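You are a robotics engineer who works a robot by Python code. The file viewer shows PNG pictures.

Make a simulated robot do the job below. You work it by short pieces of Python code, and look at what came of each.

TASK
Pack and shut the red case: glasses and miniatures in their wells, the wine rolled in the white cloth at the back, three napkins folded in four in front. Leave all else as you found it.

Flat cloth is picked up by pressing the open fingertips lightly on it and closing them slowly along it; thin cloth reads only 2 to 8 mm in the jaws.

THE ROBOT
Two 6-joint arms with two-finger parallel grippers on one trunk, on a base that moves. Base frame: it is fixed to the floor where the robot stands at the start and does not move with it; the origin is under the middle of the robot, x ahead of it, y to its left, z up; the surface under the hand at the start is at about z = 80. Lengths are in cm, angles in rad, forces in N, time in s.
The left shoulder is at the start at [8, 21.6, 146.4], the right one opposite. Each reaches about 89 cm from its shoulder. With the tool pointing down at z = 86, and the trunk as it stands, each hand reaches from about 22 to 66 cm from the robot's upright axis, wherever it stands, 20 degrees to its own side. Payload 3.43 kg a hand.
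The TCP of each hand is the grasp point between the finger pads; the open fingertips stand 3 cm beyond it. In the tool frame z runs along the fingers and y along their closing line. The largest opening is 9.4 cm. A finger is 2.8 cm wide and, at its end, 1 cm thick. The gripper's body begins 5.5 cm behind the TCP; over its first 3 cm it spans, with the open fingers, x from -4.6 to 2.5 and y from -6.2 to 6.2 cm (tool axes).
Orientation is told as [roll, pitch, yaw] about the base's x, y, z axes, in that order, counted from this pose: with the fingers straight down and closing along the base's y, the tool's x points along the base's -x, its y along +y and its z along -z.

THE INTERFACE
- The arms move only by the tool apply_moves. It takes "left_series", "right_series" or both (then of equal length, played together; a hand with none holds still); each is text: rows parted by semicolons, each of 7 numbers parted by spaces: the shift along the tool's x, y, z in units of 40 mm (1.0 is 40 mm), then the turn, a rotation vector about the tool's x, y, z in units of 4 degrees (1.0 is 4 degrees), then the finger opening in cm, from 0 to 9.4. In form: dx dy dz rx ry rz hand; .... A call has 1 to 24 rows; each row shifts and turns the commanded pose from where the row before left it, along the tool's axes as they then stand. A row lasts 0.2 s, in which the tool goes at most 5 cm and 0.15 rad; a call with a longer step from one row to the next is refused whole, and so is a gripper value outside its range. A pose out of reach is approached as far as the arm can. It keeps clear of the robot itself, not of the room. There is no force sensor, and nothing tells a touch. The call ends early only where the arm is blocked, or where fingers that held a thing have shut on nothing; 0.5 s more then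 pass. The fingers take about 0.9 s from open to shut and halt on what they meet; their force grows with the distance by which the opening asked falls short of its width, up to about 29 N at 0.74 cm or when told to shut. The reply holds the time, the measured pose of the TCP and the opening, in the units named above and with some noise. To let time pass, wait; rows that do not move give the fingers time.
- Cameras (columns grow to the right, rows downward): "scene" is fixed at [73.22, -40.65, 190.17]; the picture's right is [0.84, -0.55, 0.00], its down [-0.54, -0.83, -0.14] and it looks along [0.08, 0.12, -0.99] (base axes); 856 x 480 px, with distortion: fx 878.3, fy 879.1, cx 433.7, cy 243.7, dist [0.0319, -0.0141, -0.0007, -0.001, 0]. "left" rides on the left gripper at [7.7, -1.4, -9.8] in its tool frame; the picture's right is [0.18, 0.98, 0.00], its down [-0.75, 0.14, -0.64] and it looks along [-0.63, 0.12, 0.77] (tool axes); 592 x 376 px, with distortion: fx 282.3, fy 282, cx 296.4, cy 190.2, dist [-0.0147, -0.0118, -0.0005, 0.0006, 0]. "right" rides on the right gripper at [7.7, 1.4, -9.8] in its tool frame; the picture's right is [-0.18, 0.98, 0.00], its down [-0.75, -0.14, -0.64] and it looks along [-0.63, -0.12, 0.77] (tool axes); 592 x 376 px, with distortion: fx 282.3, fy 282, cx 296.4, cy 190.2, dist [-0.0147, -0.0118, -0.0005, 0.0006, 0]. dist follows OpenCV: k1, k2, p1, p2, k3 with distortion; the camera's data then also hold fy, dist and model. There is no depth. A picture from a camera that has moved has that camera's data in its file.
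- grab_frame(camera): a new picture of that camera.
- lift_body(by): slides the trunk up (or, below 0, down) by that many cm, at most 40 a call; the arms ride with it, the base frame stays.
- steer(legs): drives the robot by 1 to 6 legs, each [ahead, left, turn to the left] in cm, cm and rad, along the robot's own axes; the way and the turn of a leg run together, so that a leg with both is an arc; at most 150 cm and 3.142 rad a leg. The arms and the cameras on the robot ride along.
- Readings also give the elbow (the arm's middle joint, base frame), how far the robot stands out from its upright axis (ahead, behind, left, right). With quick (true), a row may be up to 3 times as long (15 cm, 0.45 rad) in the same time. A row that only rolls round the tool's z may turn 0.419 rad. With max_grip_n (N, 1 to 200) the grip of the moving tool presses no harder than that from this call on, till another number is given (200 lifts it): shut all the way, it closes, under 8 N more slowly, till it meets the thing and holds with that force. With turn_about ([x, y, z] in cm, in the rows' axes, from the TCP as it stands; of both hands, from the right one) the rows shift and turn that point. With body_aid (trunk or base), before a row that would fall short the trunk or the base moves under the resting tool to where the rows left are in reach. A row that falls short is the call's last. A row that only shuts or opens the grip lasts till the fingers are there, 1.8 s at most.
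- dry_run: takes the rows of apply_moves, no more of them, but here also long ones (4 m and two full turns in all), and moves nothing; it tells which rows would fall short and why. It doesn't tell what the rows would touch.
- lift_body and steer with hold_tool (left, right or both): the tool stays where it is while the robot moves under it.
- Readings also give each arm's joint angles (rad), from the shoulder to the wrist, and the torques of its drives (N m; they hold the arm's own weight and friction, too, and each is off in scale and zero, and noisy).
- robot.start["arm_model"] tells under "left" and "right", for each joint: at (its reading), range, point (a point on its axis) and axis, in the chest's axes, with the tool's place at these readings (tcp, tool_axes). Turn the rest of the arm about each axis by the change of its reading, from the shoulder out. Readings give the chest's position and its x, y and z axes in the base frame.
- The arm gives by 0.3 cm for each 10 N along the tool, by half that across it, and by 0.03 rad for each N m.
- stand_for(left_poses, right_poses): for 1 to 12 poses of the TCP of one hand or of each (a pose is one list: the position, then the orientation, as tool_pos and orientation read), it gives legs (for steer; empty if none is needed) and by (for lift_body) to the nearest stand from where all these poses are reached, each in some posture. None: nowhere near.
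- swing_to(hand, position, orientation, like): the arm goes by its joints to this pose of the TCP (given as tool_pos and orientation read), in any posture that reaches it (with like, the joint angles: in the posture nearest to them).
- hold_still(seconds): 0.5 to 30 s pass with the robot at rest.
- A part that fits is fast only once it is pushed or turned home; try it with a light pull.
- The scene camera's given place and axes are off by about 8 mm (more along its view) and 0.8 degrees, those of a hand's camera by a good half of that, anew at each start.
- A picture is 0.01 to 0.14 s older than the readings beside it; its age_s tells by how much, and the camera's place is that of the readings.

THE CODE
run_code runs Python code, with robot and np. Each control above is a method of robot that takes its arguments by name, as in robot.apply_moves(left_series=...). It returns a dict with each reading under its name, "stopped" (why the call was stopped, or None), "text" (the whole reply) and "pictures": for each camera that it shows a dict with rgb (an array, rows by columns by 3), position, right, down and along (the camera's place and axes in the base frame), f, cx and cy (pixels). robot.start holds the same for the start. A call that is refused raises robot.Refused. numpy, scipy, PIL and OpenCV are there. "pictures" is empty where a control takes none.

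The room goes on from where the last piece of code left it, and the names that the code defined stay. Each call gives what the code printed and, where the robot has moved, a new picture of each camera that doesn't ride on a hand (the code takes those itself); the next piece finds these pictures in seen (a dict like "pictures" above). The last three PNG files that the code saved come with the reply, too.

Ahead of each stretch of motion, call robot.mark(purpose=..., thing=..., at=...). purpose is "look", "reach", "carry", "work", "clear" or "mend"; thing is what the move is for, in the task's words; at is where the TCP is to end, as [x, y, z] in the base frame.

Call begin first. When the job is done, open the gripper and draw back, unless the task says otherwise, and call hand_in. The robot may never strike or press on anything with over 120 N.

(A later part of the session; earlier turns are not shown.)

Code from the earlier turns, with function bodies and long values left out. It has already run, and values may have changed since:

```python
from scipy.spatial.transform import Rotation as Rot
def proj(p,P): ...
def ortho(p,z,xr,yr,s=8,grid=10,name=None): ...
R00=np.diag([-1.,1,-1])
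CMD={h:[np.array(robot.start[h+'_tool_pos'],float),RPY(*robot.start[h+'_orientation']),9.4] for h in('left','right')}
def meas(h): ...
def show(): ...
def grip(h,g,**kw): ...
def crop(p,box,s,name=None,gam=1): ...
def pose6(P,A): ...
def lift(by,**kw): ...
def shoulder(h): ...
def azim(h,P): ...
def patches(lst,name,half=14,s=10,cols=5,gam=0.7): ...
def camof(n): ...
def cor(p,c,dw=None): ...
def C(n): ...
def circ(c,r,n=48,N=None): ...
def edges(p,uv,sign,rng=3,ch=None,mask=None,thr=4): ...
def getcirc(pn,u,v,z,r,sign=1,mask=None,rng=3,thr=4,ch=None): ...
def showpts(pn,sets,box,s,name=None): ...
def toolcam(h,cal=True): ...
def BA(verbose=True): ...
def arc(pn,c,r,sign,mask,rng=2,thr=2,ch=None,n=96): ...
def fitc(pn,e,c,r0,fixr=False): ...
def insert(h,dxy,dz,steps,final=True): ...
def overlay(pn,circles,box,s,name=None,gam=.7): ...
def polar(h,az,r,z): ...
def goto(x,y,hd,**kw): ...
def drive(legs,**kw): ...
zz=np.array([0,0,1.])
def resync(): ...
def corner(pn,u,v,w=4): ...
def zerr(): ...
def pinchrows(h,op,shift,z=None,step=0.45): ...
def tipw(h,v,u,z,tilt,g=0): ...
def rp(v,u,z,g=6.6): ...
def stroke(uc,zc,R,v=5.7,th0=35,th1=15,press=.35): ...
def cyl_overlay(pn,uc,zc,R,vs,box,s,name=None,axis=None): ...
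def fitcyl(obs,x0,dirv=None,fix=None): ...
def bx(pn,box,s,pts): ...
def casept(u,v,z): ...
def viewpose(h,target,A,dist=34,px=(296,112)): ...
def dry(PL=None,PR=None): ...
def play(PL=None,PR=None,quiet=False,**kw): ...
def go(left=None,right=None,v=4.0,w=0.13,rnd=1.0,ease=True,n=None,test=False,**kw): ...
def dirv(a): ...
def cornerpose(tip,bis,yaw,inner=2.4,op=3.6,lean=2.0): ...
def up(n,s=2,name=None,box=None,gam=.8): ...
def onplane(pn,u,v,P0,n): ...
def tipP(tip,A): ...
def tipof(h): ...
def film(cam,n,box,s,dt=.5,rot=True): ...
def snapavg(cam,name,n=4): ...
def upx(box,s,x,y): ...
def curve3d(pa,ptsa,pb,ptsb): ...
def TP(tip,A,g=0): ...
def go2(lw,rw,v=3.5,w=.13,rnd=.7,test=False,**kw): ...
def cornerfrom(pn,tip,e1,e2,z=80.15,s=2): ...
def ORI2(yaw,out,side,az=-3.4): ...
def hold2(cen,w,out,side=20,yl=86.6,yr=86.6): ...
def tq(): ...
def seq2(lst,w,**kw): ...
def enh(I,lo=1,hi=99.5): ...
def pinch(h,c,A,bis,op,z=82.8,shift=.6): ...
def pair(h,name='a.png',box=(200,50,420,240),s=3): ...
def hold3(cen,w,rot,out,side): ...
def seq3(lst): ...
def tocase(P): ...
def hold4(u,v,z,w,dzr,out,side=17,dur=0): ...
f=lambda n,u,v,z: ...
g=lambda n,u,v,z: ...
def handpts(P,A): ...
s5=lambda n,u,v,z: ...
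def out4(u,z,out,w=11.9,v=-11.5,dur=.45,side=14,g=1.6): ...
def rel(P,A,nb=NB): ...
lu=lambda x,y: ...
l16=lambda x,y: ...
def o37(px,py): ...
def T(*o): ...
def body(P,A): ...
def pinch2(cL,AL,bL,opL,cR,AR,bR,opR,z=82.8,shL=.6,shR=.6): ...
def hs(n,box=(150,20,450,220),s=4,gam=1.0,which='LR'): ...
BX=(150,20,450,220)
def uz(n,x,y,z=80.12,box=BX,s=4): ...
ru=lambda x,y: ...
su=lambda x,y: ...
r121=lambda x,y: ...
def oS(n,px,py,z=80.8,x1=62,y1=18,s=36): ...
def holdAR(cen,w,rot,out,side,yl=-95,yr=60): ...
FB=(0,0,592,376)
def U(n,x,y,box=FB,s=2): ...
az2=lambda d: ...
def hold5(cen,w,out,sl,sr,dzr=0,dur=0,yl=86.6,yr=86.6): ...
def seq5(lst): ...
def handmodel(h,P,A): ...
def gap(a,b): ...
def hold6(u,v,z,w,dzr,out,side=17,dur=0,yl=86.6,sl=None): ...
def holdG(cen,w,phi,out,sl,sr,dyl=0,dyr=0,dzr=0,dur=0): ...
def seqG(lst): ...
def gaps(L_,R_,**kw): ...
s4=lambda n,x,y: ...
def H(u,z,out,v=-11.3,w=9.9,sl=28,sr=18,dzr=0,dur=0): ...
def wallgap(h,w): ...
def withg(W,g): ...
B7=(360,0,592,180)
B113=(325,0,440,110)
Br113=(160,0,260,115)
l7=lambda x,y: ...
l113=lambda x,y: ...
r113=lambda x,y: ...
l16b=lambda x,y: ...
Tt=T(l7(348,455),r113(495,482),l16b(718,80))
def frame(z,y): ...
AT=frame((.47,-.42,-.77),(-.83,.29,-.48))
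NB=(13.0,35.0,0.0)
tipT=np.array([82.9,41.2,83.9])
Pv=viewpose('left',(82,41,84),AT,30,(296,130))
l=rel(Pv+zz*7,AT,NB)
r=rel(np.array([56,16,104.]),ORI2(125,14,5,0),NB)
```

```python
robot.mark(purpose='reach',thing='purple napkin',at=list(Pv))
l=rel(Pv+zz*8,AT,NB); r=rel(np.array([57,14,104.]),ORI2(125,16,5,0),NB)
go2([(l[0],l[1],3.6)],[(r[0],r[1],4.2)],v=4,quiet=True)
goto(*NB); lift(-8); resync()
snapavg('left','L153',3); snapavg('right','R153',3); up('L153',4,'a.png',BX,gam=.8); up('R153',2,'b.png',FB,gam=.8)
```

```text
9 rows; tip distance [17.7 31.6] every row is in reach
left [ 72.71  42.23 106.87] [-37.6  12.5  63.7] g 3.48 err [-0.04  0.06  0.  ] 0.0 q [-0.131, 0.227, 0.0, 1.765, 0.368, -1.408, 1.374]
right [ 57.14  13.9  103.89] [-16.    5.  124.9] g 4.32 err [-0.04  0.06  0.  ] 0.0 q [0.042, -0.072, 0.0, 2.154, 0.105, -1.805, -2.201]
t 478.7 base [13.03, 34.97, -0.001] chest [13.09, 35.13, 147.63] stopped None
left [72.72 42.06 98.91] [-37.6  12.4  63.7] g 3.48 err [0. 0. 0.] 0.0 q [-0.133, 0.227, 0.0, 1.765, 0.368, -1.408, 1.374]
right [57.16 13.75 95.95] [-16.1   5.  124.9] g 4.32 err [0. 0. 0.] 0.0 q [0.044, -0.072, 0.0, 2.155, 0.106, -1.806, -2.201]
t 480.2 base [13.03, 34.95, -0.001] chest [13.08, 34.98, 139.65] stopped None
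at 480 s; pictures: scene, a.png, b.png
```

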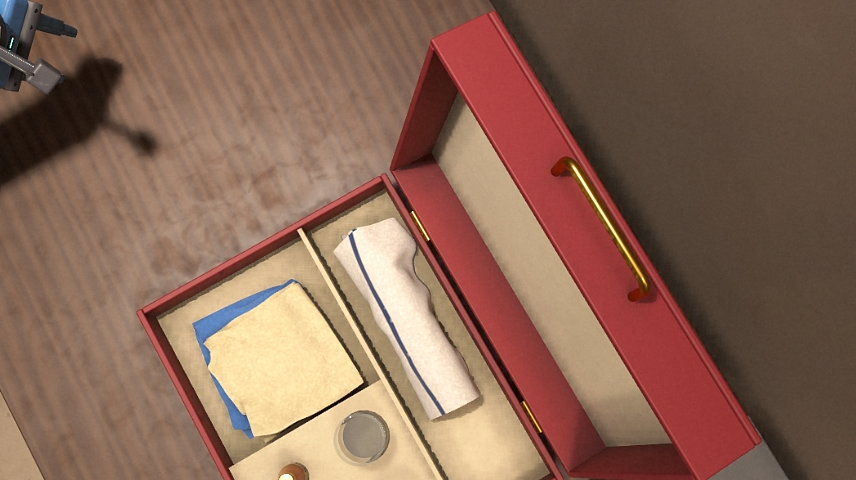

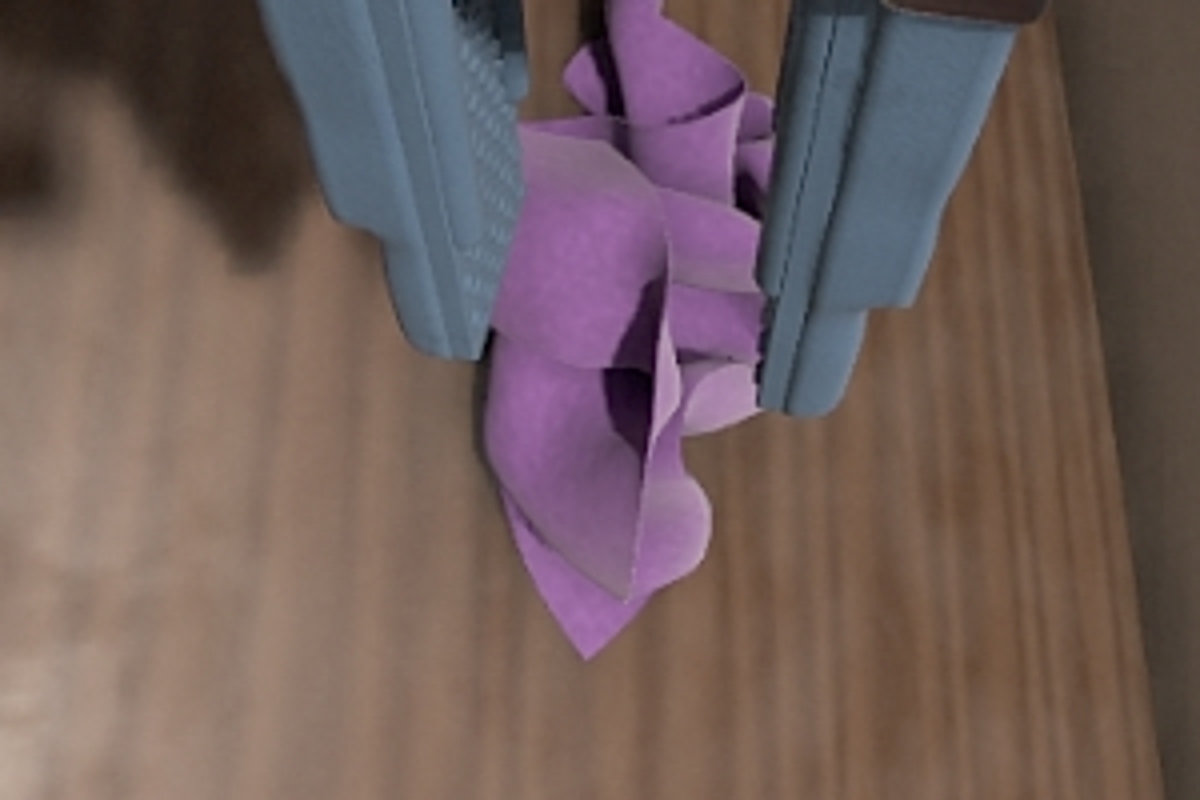

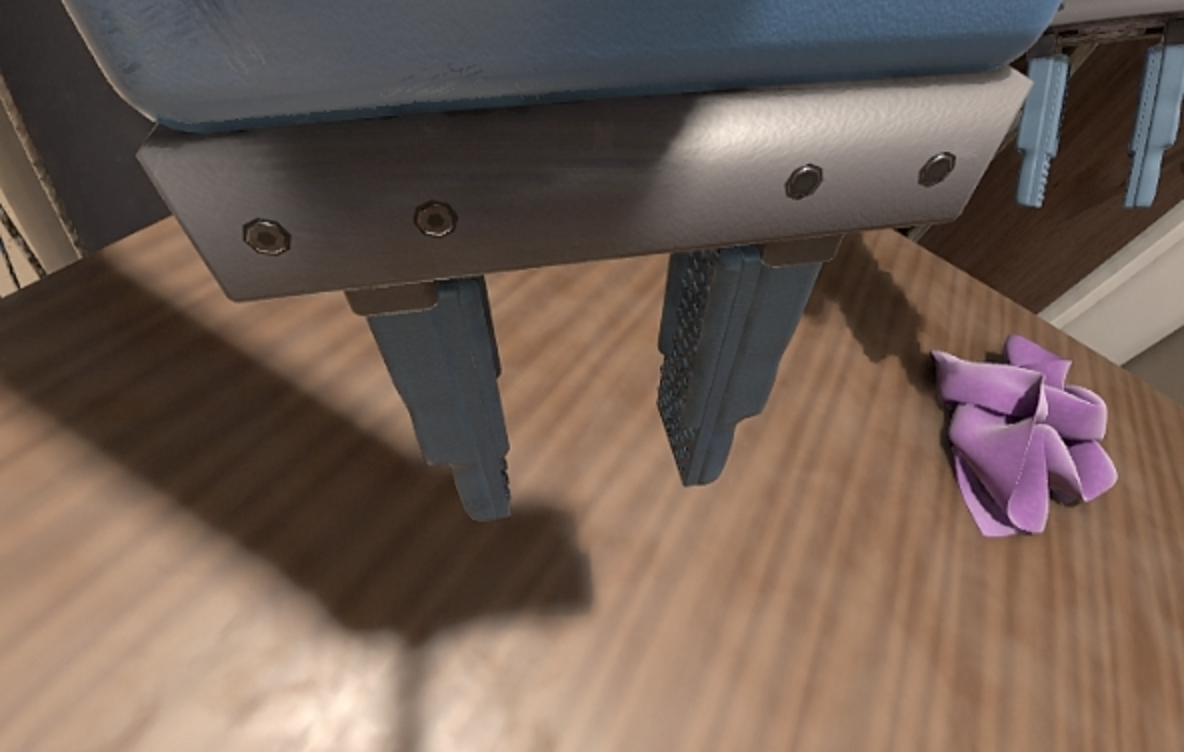

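```python
snapavg('left','L153',6); snapavg('right','R153',6)
B1=(250,85,340,200); up('L153',10,'a.png',B1,gam=.7); B2=(25,100,135,215); up('R153',10,'b.png',B2,gam=.8)
up('L8',6,'c.png',(440,10,592,200),gam=.7)
print(proj(C('L153'),Tt[None]), (B1[2]-proj(C('L153'),Tt[None])[0][0]-.5)*10,(B1[3]-proj(C('L153'),Tt[None])[0][1]-.5)*10)
```

```text
[[281.60037493 158.01230399]] 578.9962507118901 414.87696013533423
at 480 s; pictures: a.png, b.png, c.png
```

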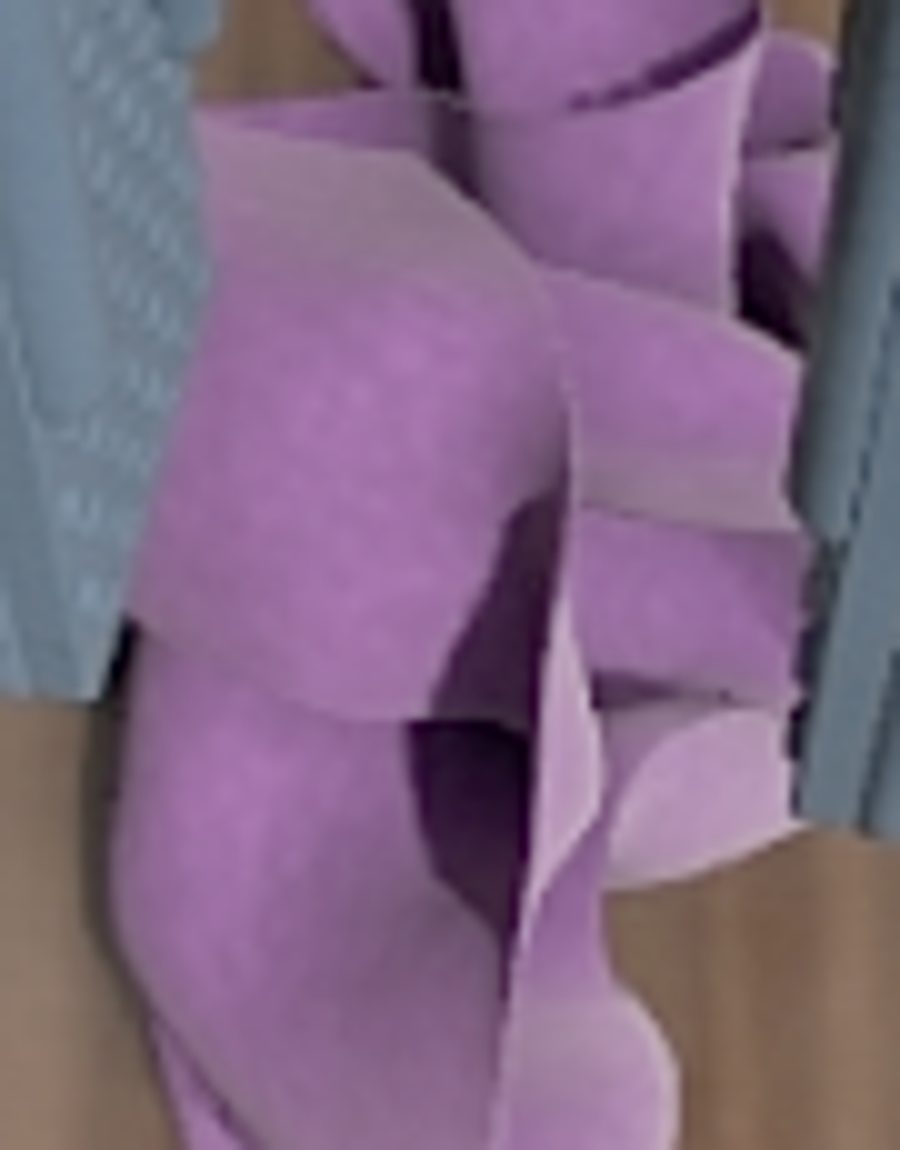

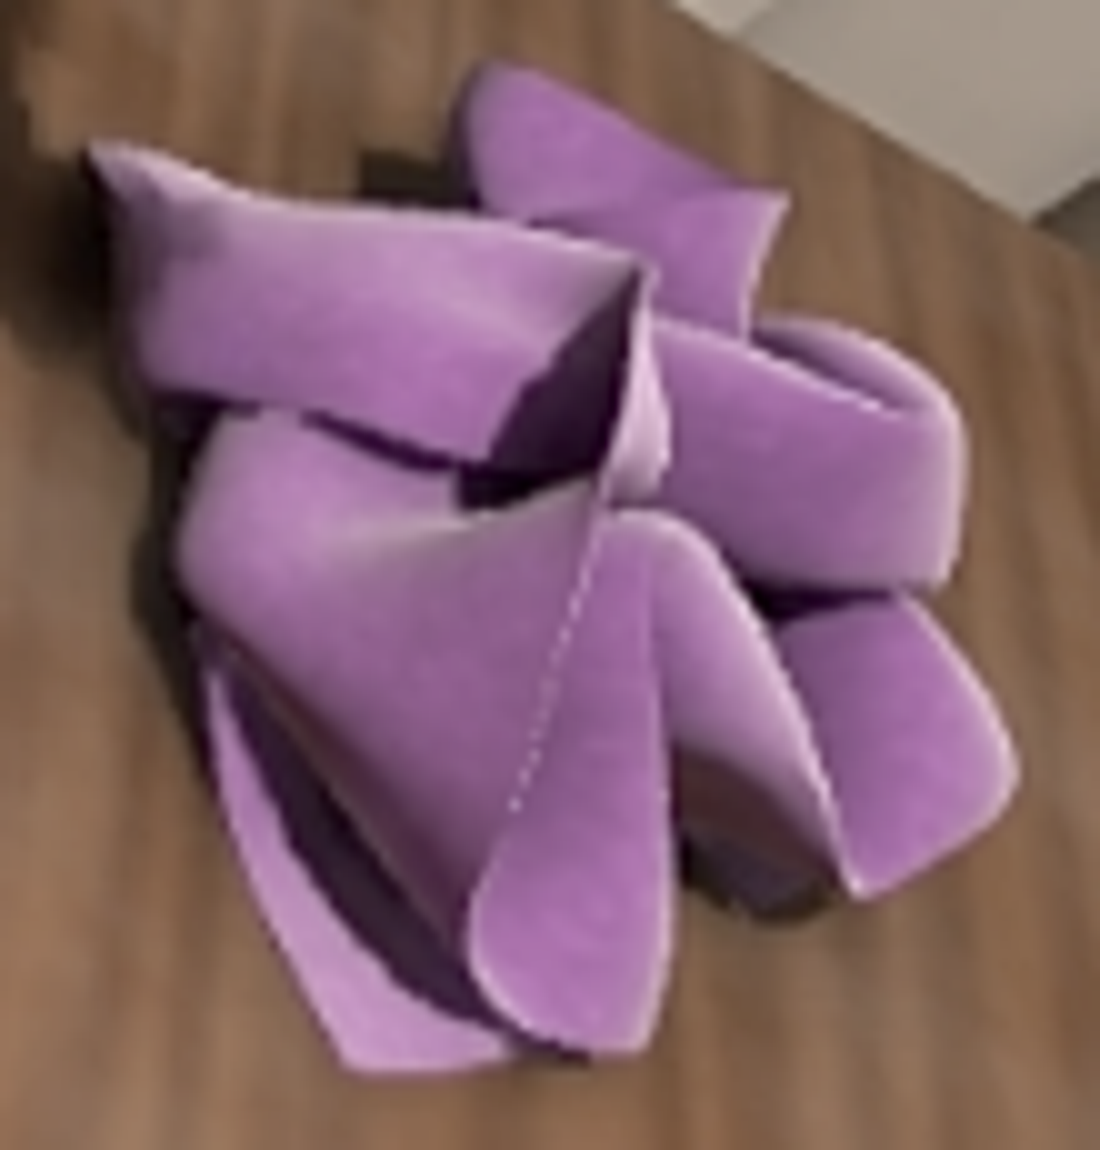

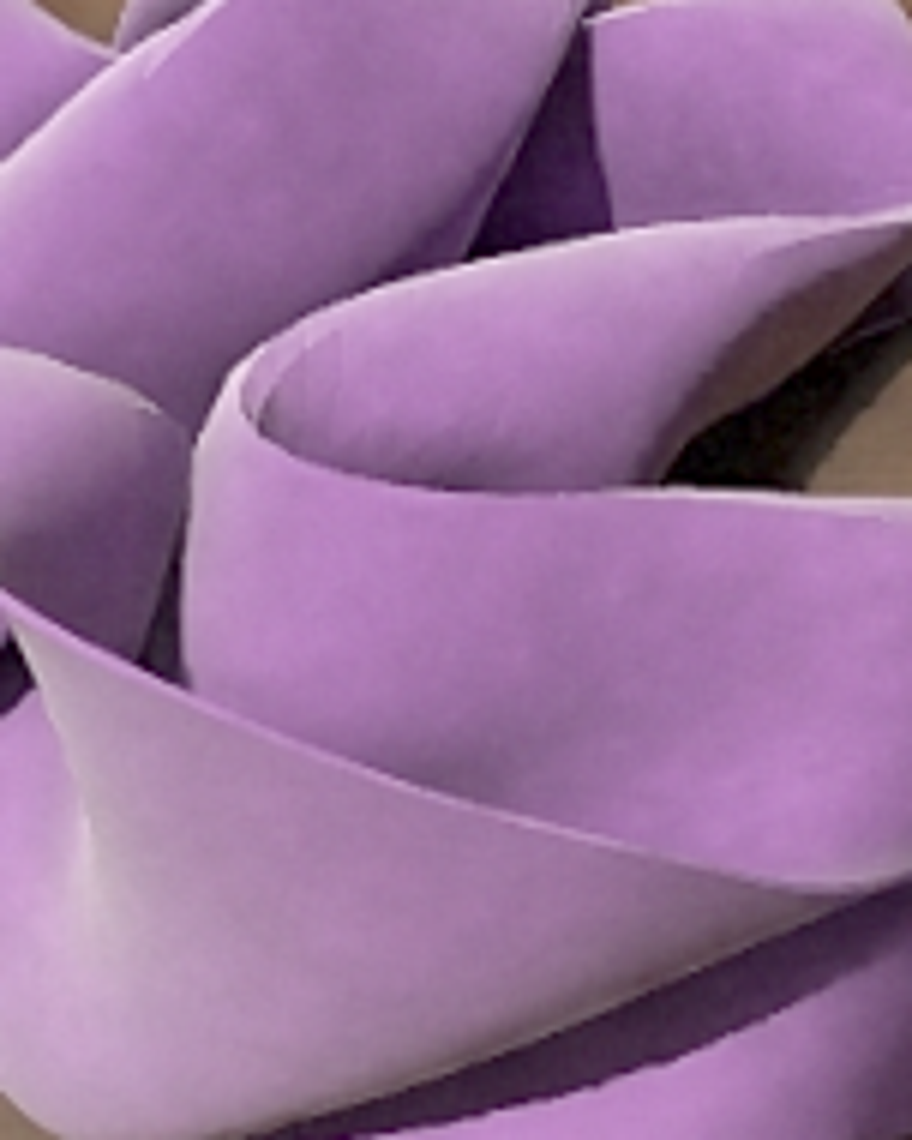

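```python
la=lambda x,y:upx(BX,4,x,y)
l8=lambda x,y:upx((440,10,592,200),6,x,y)
ptsL153=[la(*p) for p in((668,260),(660,340),(650,440),(638,530),(630,598))]
curve3d('L7',[l7(*p)[1:] for p in((365,500),(400,580),(520,690),(690,795),(900,880),(1100,915))],'L153',ptsL153)
print(); curve3d('L8',[l8(*p) for p in((0,592),(190,690),(400,790),(600,850),(800,888))],'L153',ptsL153)
print(); curve3d('R153',[upx(B2,10,*p) for p in((640,290),(625,400),(600,500),(560,660),(515,810),(470,930))],'L8',[l8(*p) for p in((-150,480),(0,592),(190,690),(400,790),(600,850),(800,888),(912,870))])
print('U bend',T((C('L8'),)+l8(240,400),(C('R153'),)+upx(B2,10,640,520)))
```

```text
[82.6 42.7 85.8] 0.0 0.07
[81.9 41.1 86.2] 0.01 0.84
[81.6 39.1 86.1] 0.0 1.75
[81.6 37.2 85.4] 0.01 2.59
[82.  35.5 84.1] 0.0 3.5
[83.1 34.4 82.2] 0.04 4.0

[81.5 37.7 85.7] 0.01 2.35
[81.7 36.7 85. ] 0.01 2.82
[81.9 35.6 84.3] 0.0 3.46
[82.3 34.8 83.4] 0.0 3.9
[83.1 34.3 82. ] 0.08 4.0

[81.6 40.7 85.8] 0.72 0.0
[81.6 39.4 85.8] 0.04 0.0
[81.6 38.  85.3] 0.01 1.11
[81.9 36.2 84.2] 0.0 2.72
[82.6 35.  82.8] 0.01 4.18
[83.5 34.6 81. ] 0.01 5.45
[83.92 40.35 83.88] [0.02, 0.02]
U bend [83.91869959 40.35403314 83.88311468]
at 480 s; pictures: none, as the robot has not moved
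```

```python
AT=frame((.47,.02,-.88),(-.88,.05,-.47)); hp=np.array([81.6,38.9,86.0])
robot.mark(purpose='reach',thing='purple napkin',at=list(tipP(hp+2.4*AT[:,2],AT)))
go(left=[TP(hp-3.0*AT[:,2],AT,2.6),TP(hp+2.4*AT[:,2],AT,2.6)],v=2.4,rnd=.5)
hs(154,gam=.8)
```

```text
left [81.23 38.98 86.51] [-28.   -2.2  88.1] g 2.58 err [-0.09  0.09 -0.02] 0.004 q [-0.337, 0.55, 0.0, 0.946, -0.204, -1.044, 1.932]
right [57.14 13.74 95.9 ] [-16.1   5.  124.9] g 4.32 err [-0.02 -0.01 -0.05] 0.0 q [0.044, -0.072, 0.0, 2.154, 0.106, -1.806, -2.201]
t 482.3 base [13.03, 34.95, -0.001] chest [13.08, 34.98, 139.65] stopped None
at 482 s; pictures: scene, a.png, b.png
```

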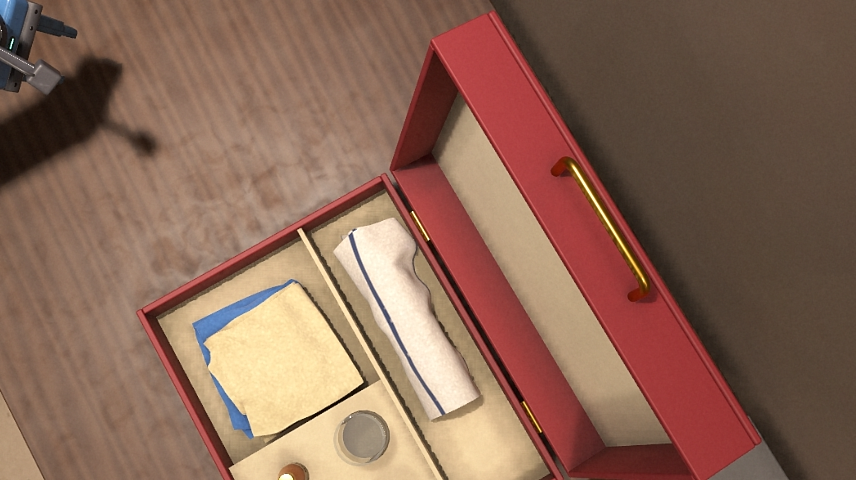

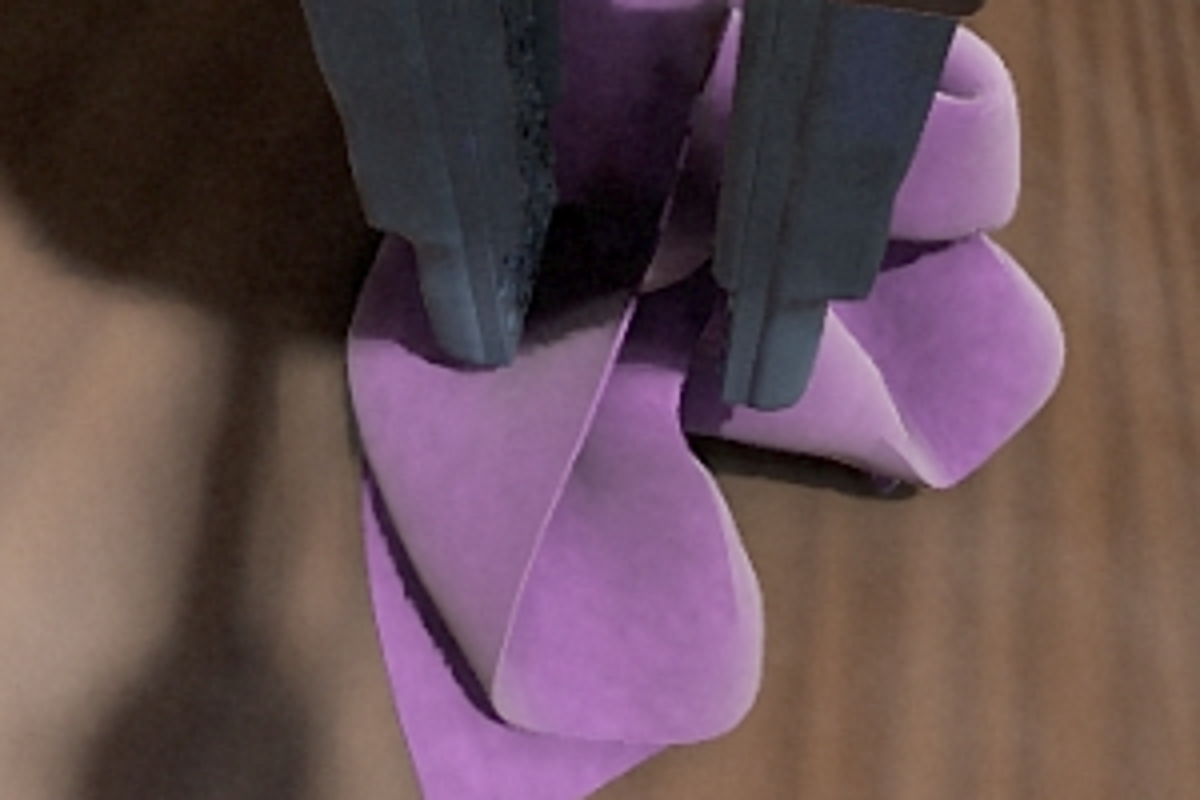

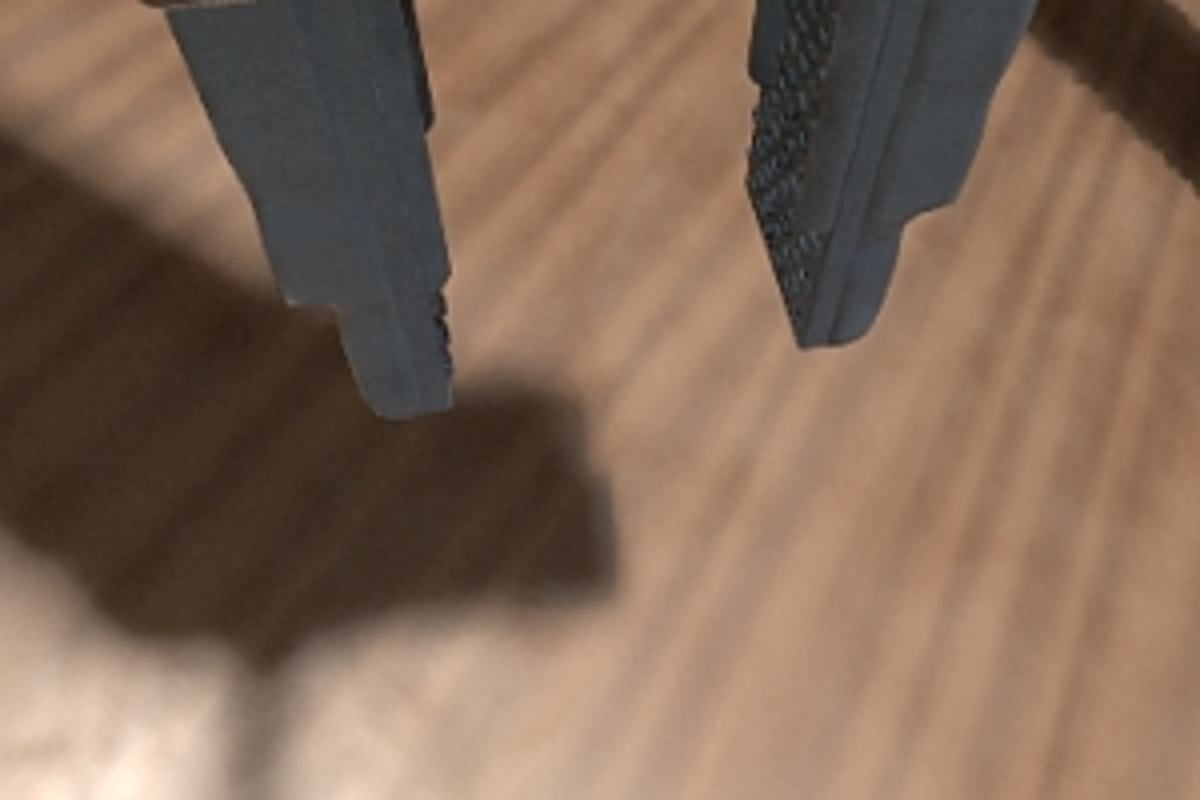

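```python
P,A,_=CMD['left']; play([(P,A,0.0)],None,quiet=True); print(meas('left')[2])
if meas('left')[2]>0.08:
    robot.mark(purpose='carry',thing='purple napkin',at=[60,48,94])
    go(left=[TP(np.array([78,42,88.]),ORI2(88,26,0,0)),TP(np.array([60,49,91.]),ORI2(88,12,-5,0))],right=[(np.array([58,18,97.]),ORI2(105,16,8,0),4.2)],v=2.6)
hs(155,FB,2,gam=.8)
```

```text
0.18
left [59.37 49.34 93.87] [-12.2   4.5  87.3] g 0.18 err [-0.01  0.08 -0.05] 0.006 q [-0.154, 0.012, 0.0, 2.005, 0.054, -1.798, 1.707]
right [57.97 18.05 96.92] [-17.7  -3.3 106.8] g 4.32 err [-0.03  0.05 -0.08] 0.004 q [-0.061, -0.038, 0.0, 2.15, 0.129, -1.819, -1.749]
t 486.7 base [13.03, 34.95, -0.001] chest [13.07, 35.0, 139.65] stopped None
at 487 s; pictures: scene, a.png, b.png
```

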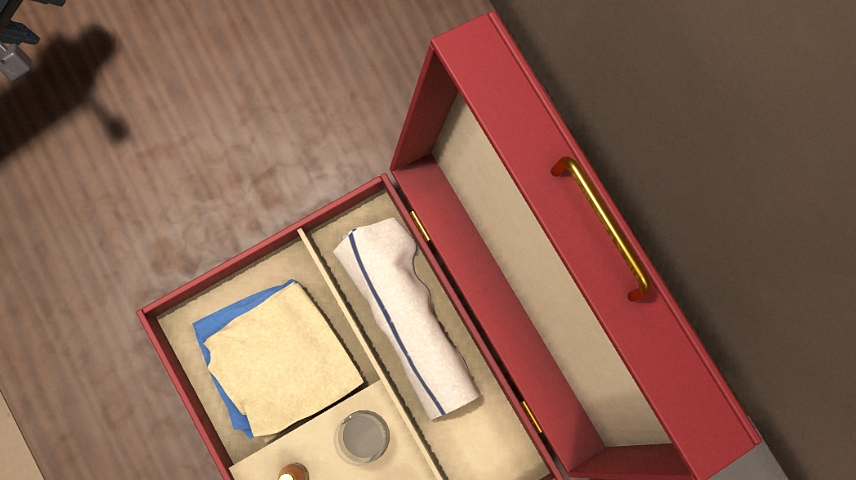

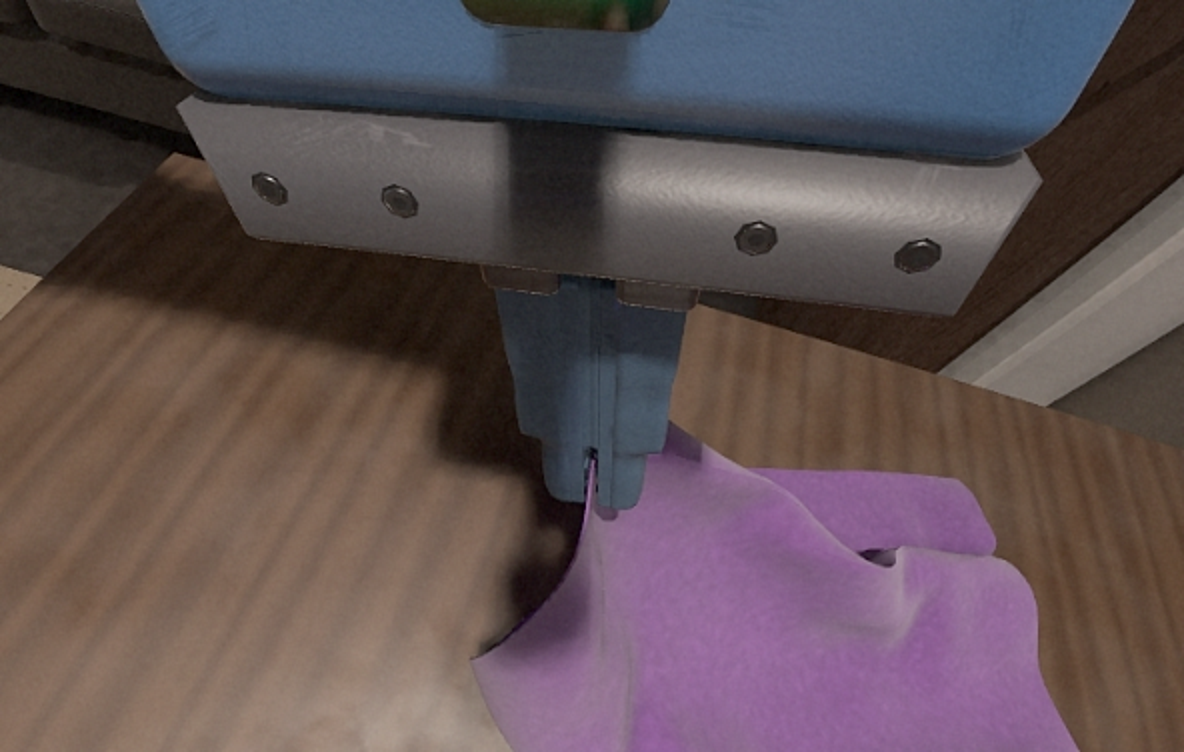

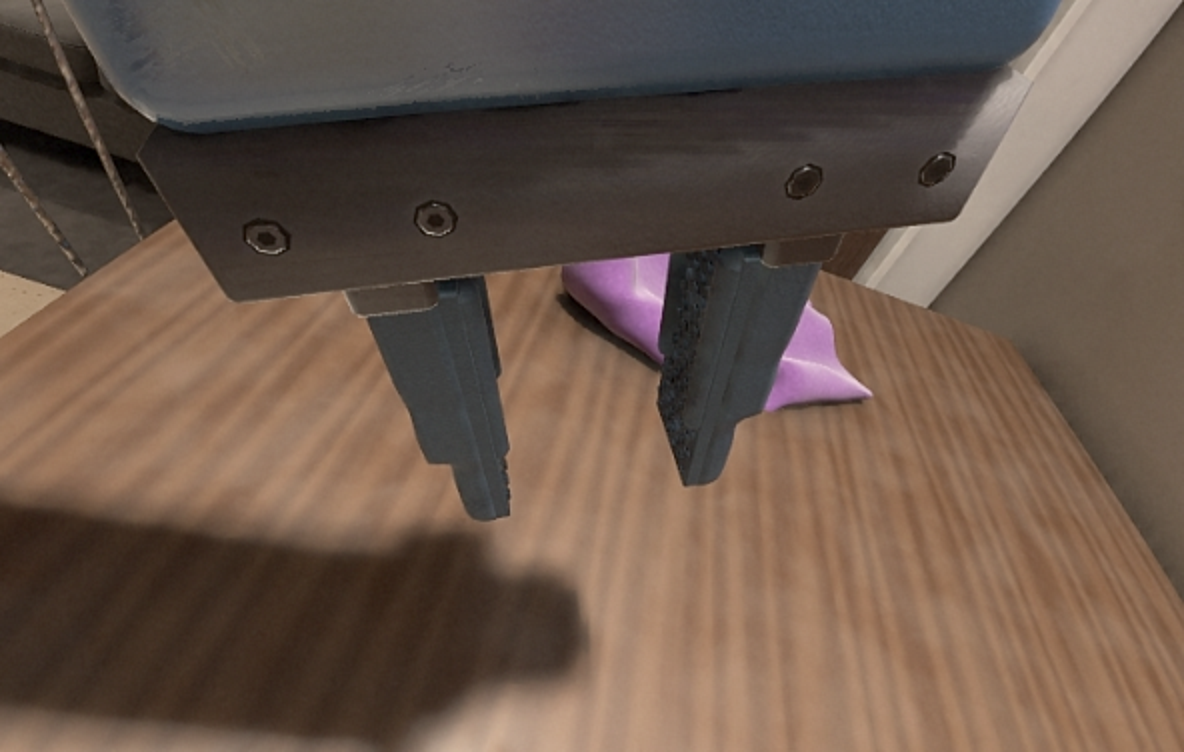

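```python
Av=ORI2(85,22,18,0); Pv=viewpose('right',(70,45,82),Av,42,(296,90)); print(Pv.round(1))
robot.mark(purpose='reach',thing='purple napkin',at=list(Pv))
go(right=[(Pv,Av,6.0)],v=3.5)
snapavg('right','R156',3); up('R156',3,'b.png',(90,0,500,260),gam=.9); snapavg('left','L156',3)
ortho(C('R156'),80.5,(50,90),(25,65),22,5,'a.png'); ortho(C('L156'),80.5,(50,90),(25,65),22,5,'c.png')
```

```text
[ 58.4  29.7 105.4]
left [59.37 49.27 93.92] [-12.2   4.5  87.2] g 0.18 err [-0.01  0.01 -0.  ] 0.004 q [-0.155, 0.012, 0.0, 2.007, 0.054, -1.798, 1.709]
right [ 58.28  29.8  105.35] [-21.6 -18.6  92.3] g 5.86 err [-0.1   0.07 -0.05] 0.004 q [-0.326, 0.075, 0.0, 2.272, 0.194, -1.883, -1.122]
t 488.8 base [13.03, 34.95, -0.001] chest [13.06, 35.01, 139.65] stopped None
at 489 s; pictures: scene, b.png, a.png, c.png
```

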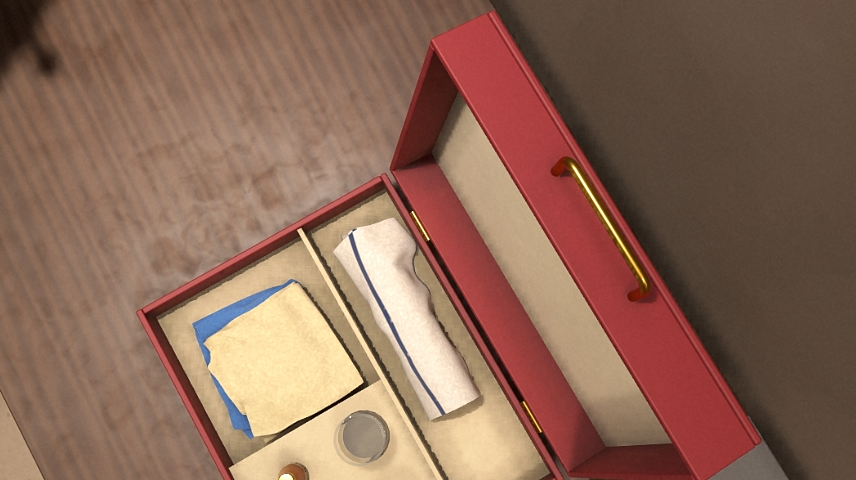

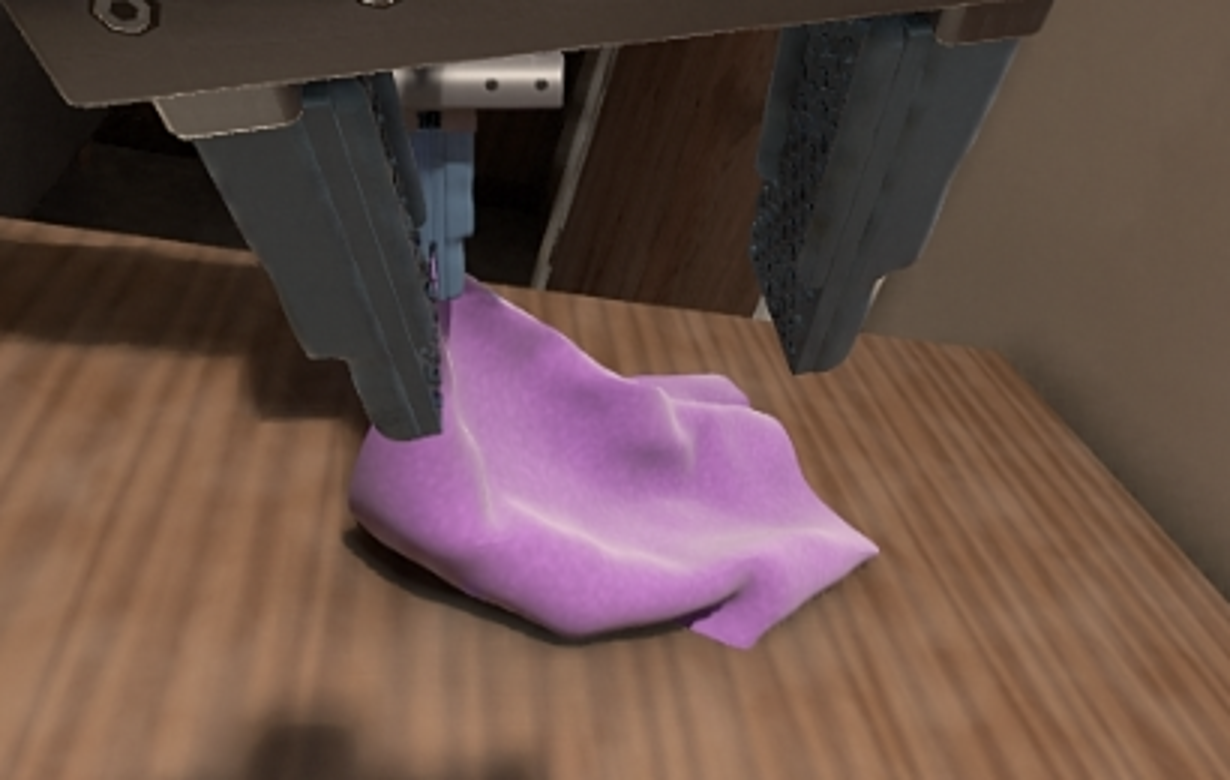

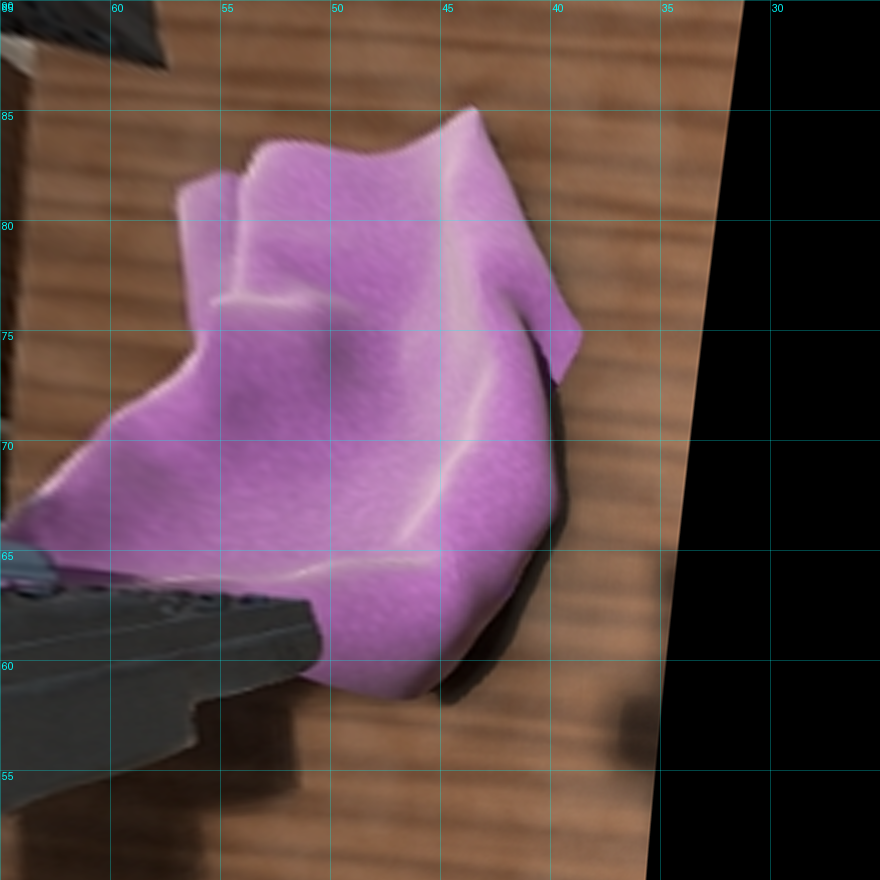

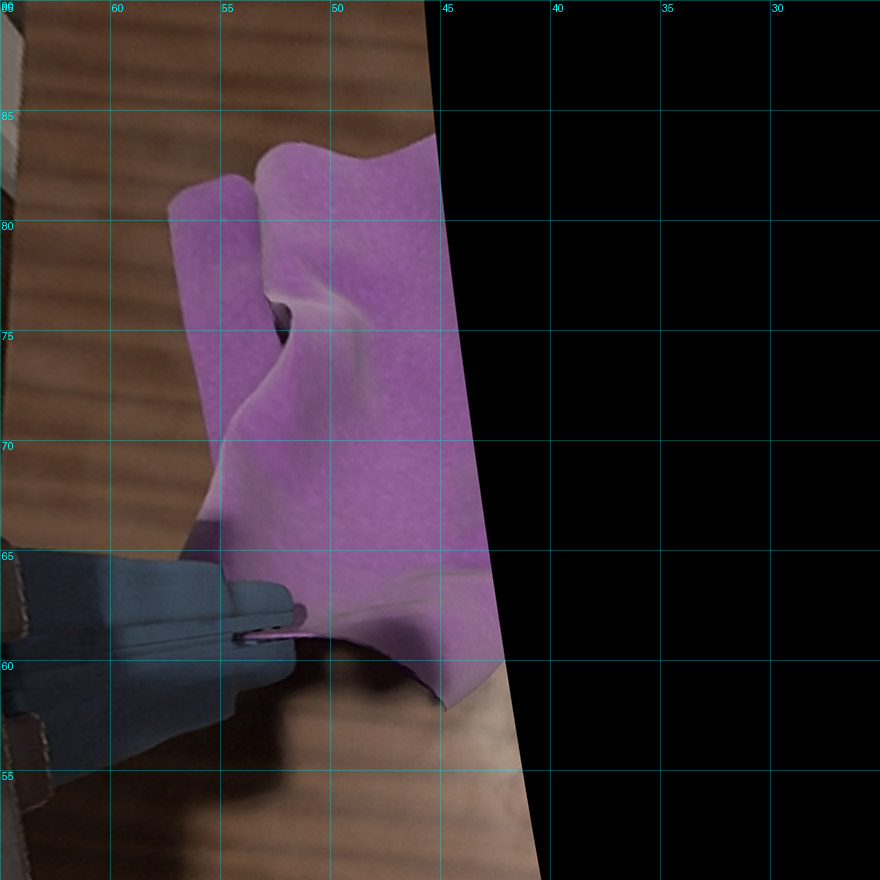

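```python
show()
import inspect
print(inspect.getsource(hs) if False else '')
hs(157,box=FB,s=2)
print(CMD)
```

```text
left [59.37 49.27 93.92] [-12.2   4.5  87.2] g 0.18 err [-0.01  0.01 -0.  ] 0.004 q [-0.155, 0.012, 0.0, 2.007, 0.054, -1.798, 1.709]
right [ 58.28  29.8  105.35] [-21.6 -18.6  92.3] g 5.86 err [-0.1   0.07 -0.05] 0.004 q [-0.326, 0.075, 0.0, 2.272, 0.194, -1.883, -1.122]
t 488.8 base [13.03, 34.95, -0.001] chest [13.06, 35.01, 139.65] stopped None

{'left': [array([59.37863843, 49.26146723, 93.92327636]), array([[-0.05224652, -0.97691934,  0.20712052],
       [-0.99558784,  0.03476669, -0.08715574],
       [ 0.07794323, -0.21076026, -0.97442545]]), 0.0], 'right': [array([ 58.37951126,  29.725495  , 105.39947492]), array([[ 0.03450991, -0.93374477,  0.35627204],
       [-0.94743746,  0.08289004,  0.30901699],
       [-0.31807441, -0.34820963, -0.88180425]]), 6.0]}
at 489 s; pictures: a.png, b.png
```

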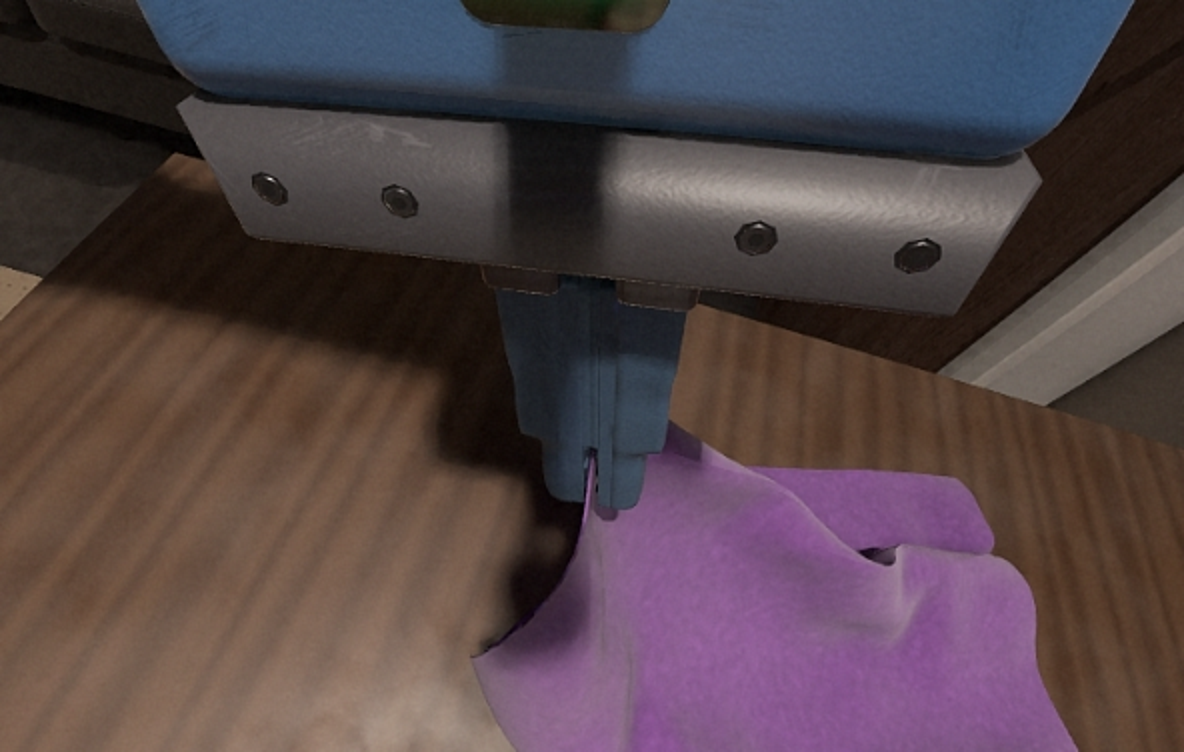

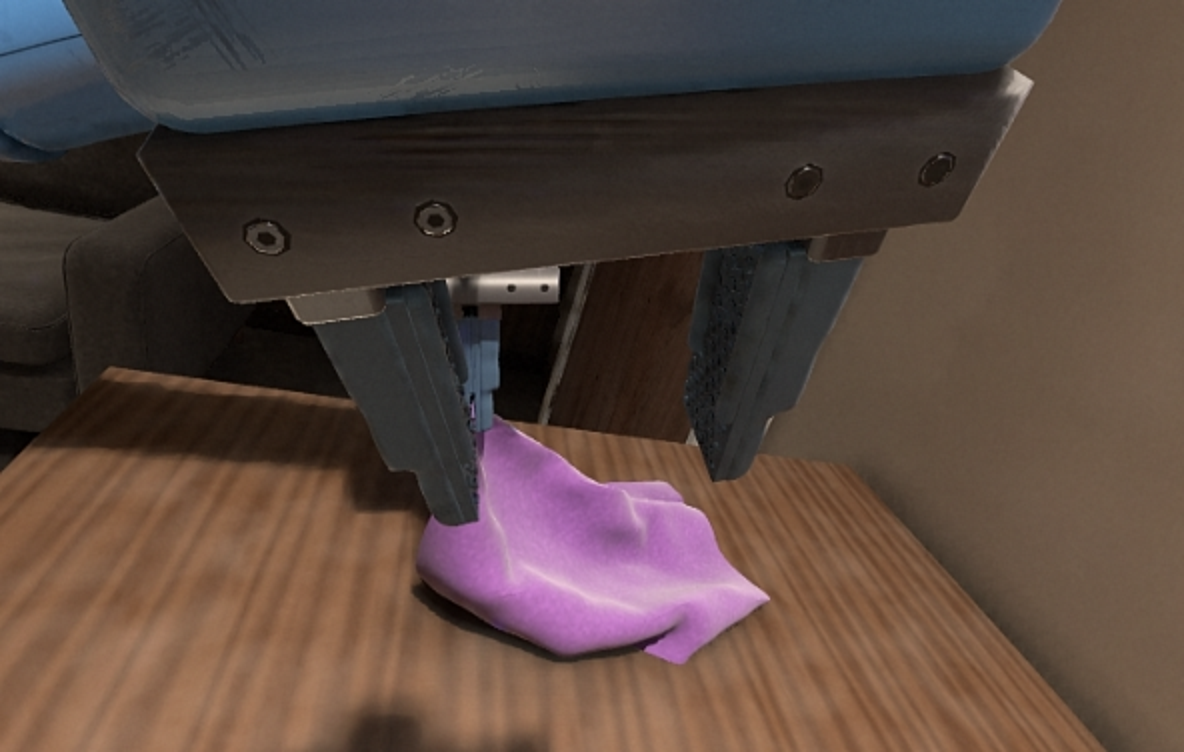

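```python
print(BX,FB)
hs(157,box=BX,s=4)
```

```text
<lambda> (d)
(150, 20, 450, 220) (0, 0, 592, 376)
at 489 s; pictures: a.png, b.png
```

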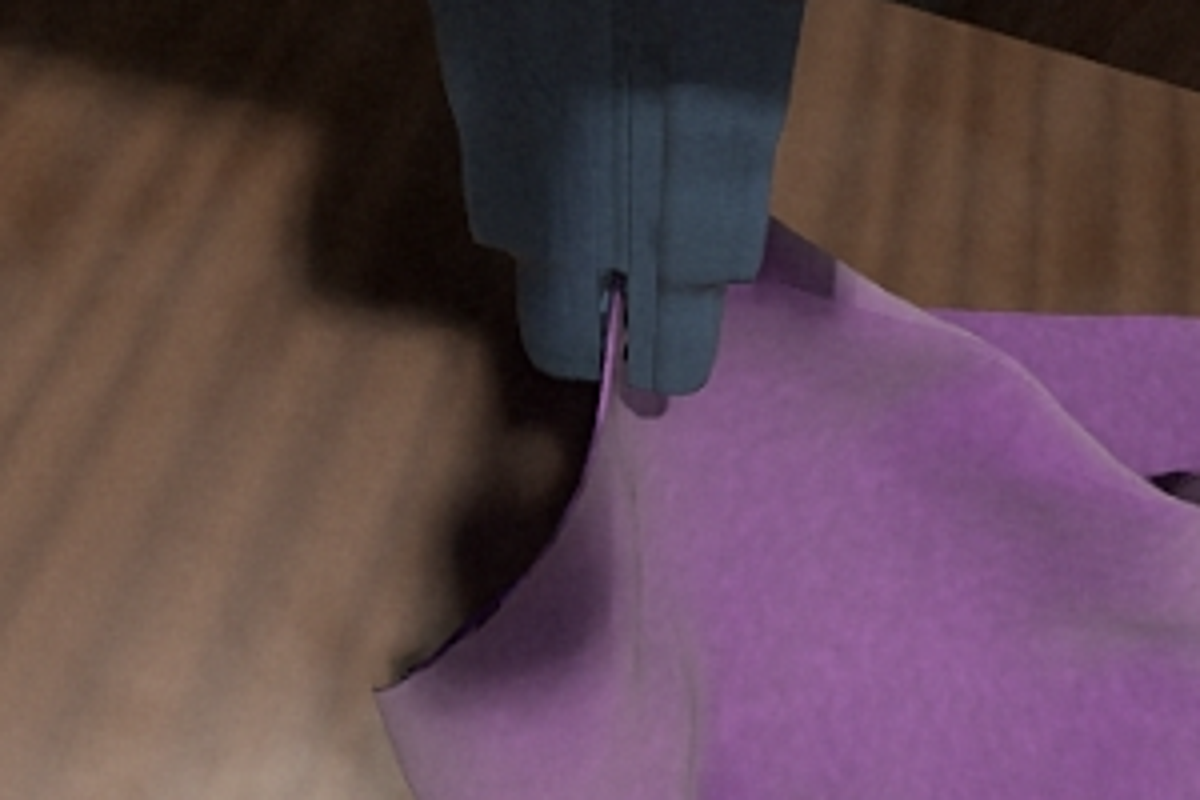

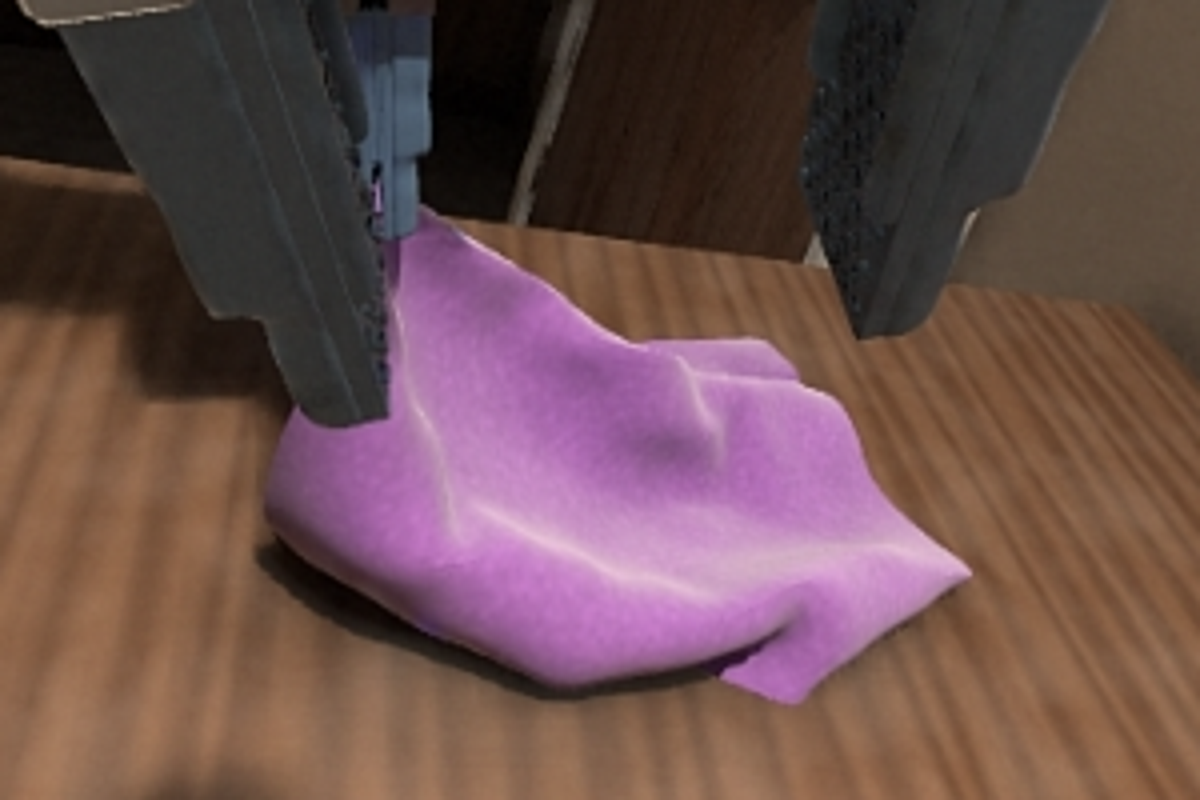

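```python
ortho(C('R157'),80.3,(52,92),(28,64),s=22,grid=5,name='a.png')
ortho(C('L157'),80.3,(52,92),(28,64),s=22,grid=5,name='b.png')
for nm,(x,y) in dict(E=(797,703),e2=(720,677),e3=(745,660),far=(970,573),mid=(877,645),f1=(560,688),f2=(268,515),l1=(838,402),l2=(768,342),l3=(645,343)).items():
    print(nm,np.round(uz('R157',x,y),1),np.round(uz('R157',x,y,81.5),1))
```

```text
E [75.2 38.9 80.1] [74.3 38.  81.5]
e2 [72.8 39.9 80.1] [71.9 39.  81.5]
e3 [73.9 40.5 80.1] [73.  39.6 81.5]
far [85.4 43.8 80.1] [84.  42.7 81.5]
mid [79.4 40.8 80.1] [78.3 39.9 81.5]
f1 [67.2 39.9 80.1] [66.6 39.  81.5]
f2 [58.4 46.7 80.1] [58.2 45.5 81.5]
l1 [83.9 53.3 80.1] [82.5 51.8 81.5]
l2 [81.9 57.3 80.1] [80.6 55.6 81.5]
l3 [75.1 56.7 80.1] [74.2 55.  81.5]
at 489 s; pictures: a.png, b.png
```

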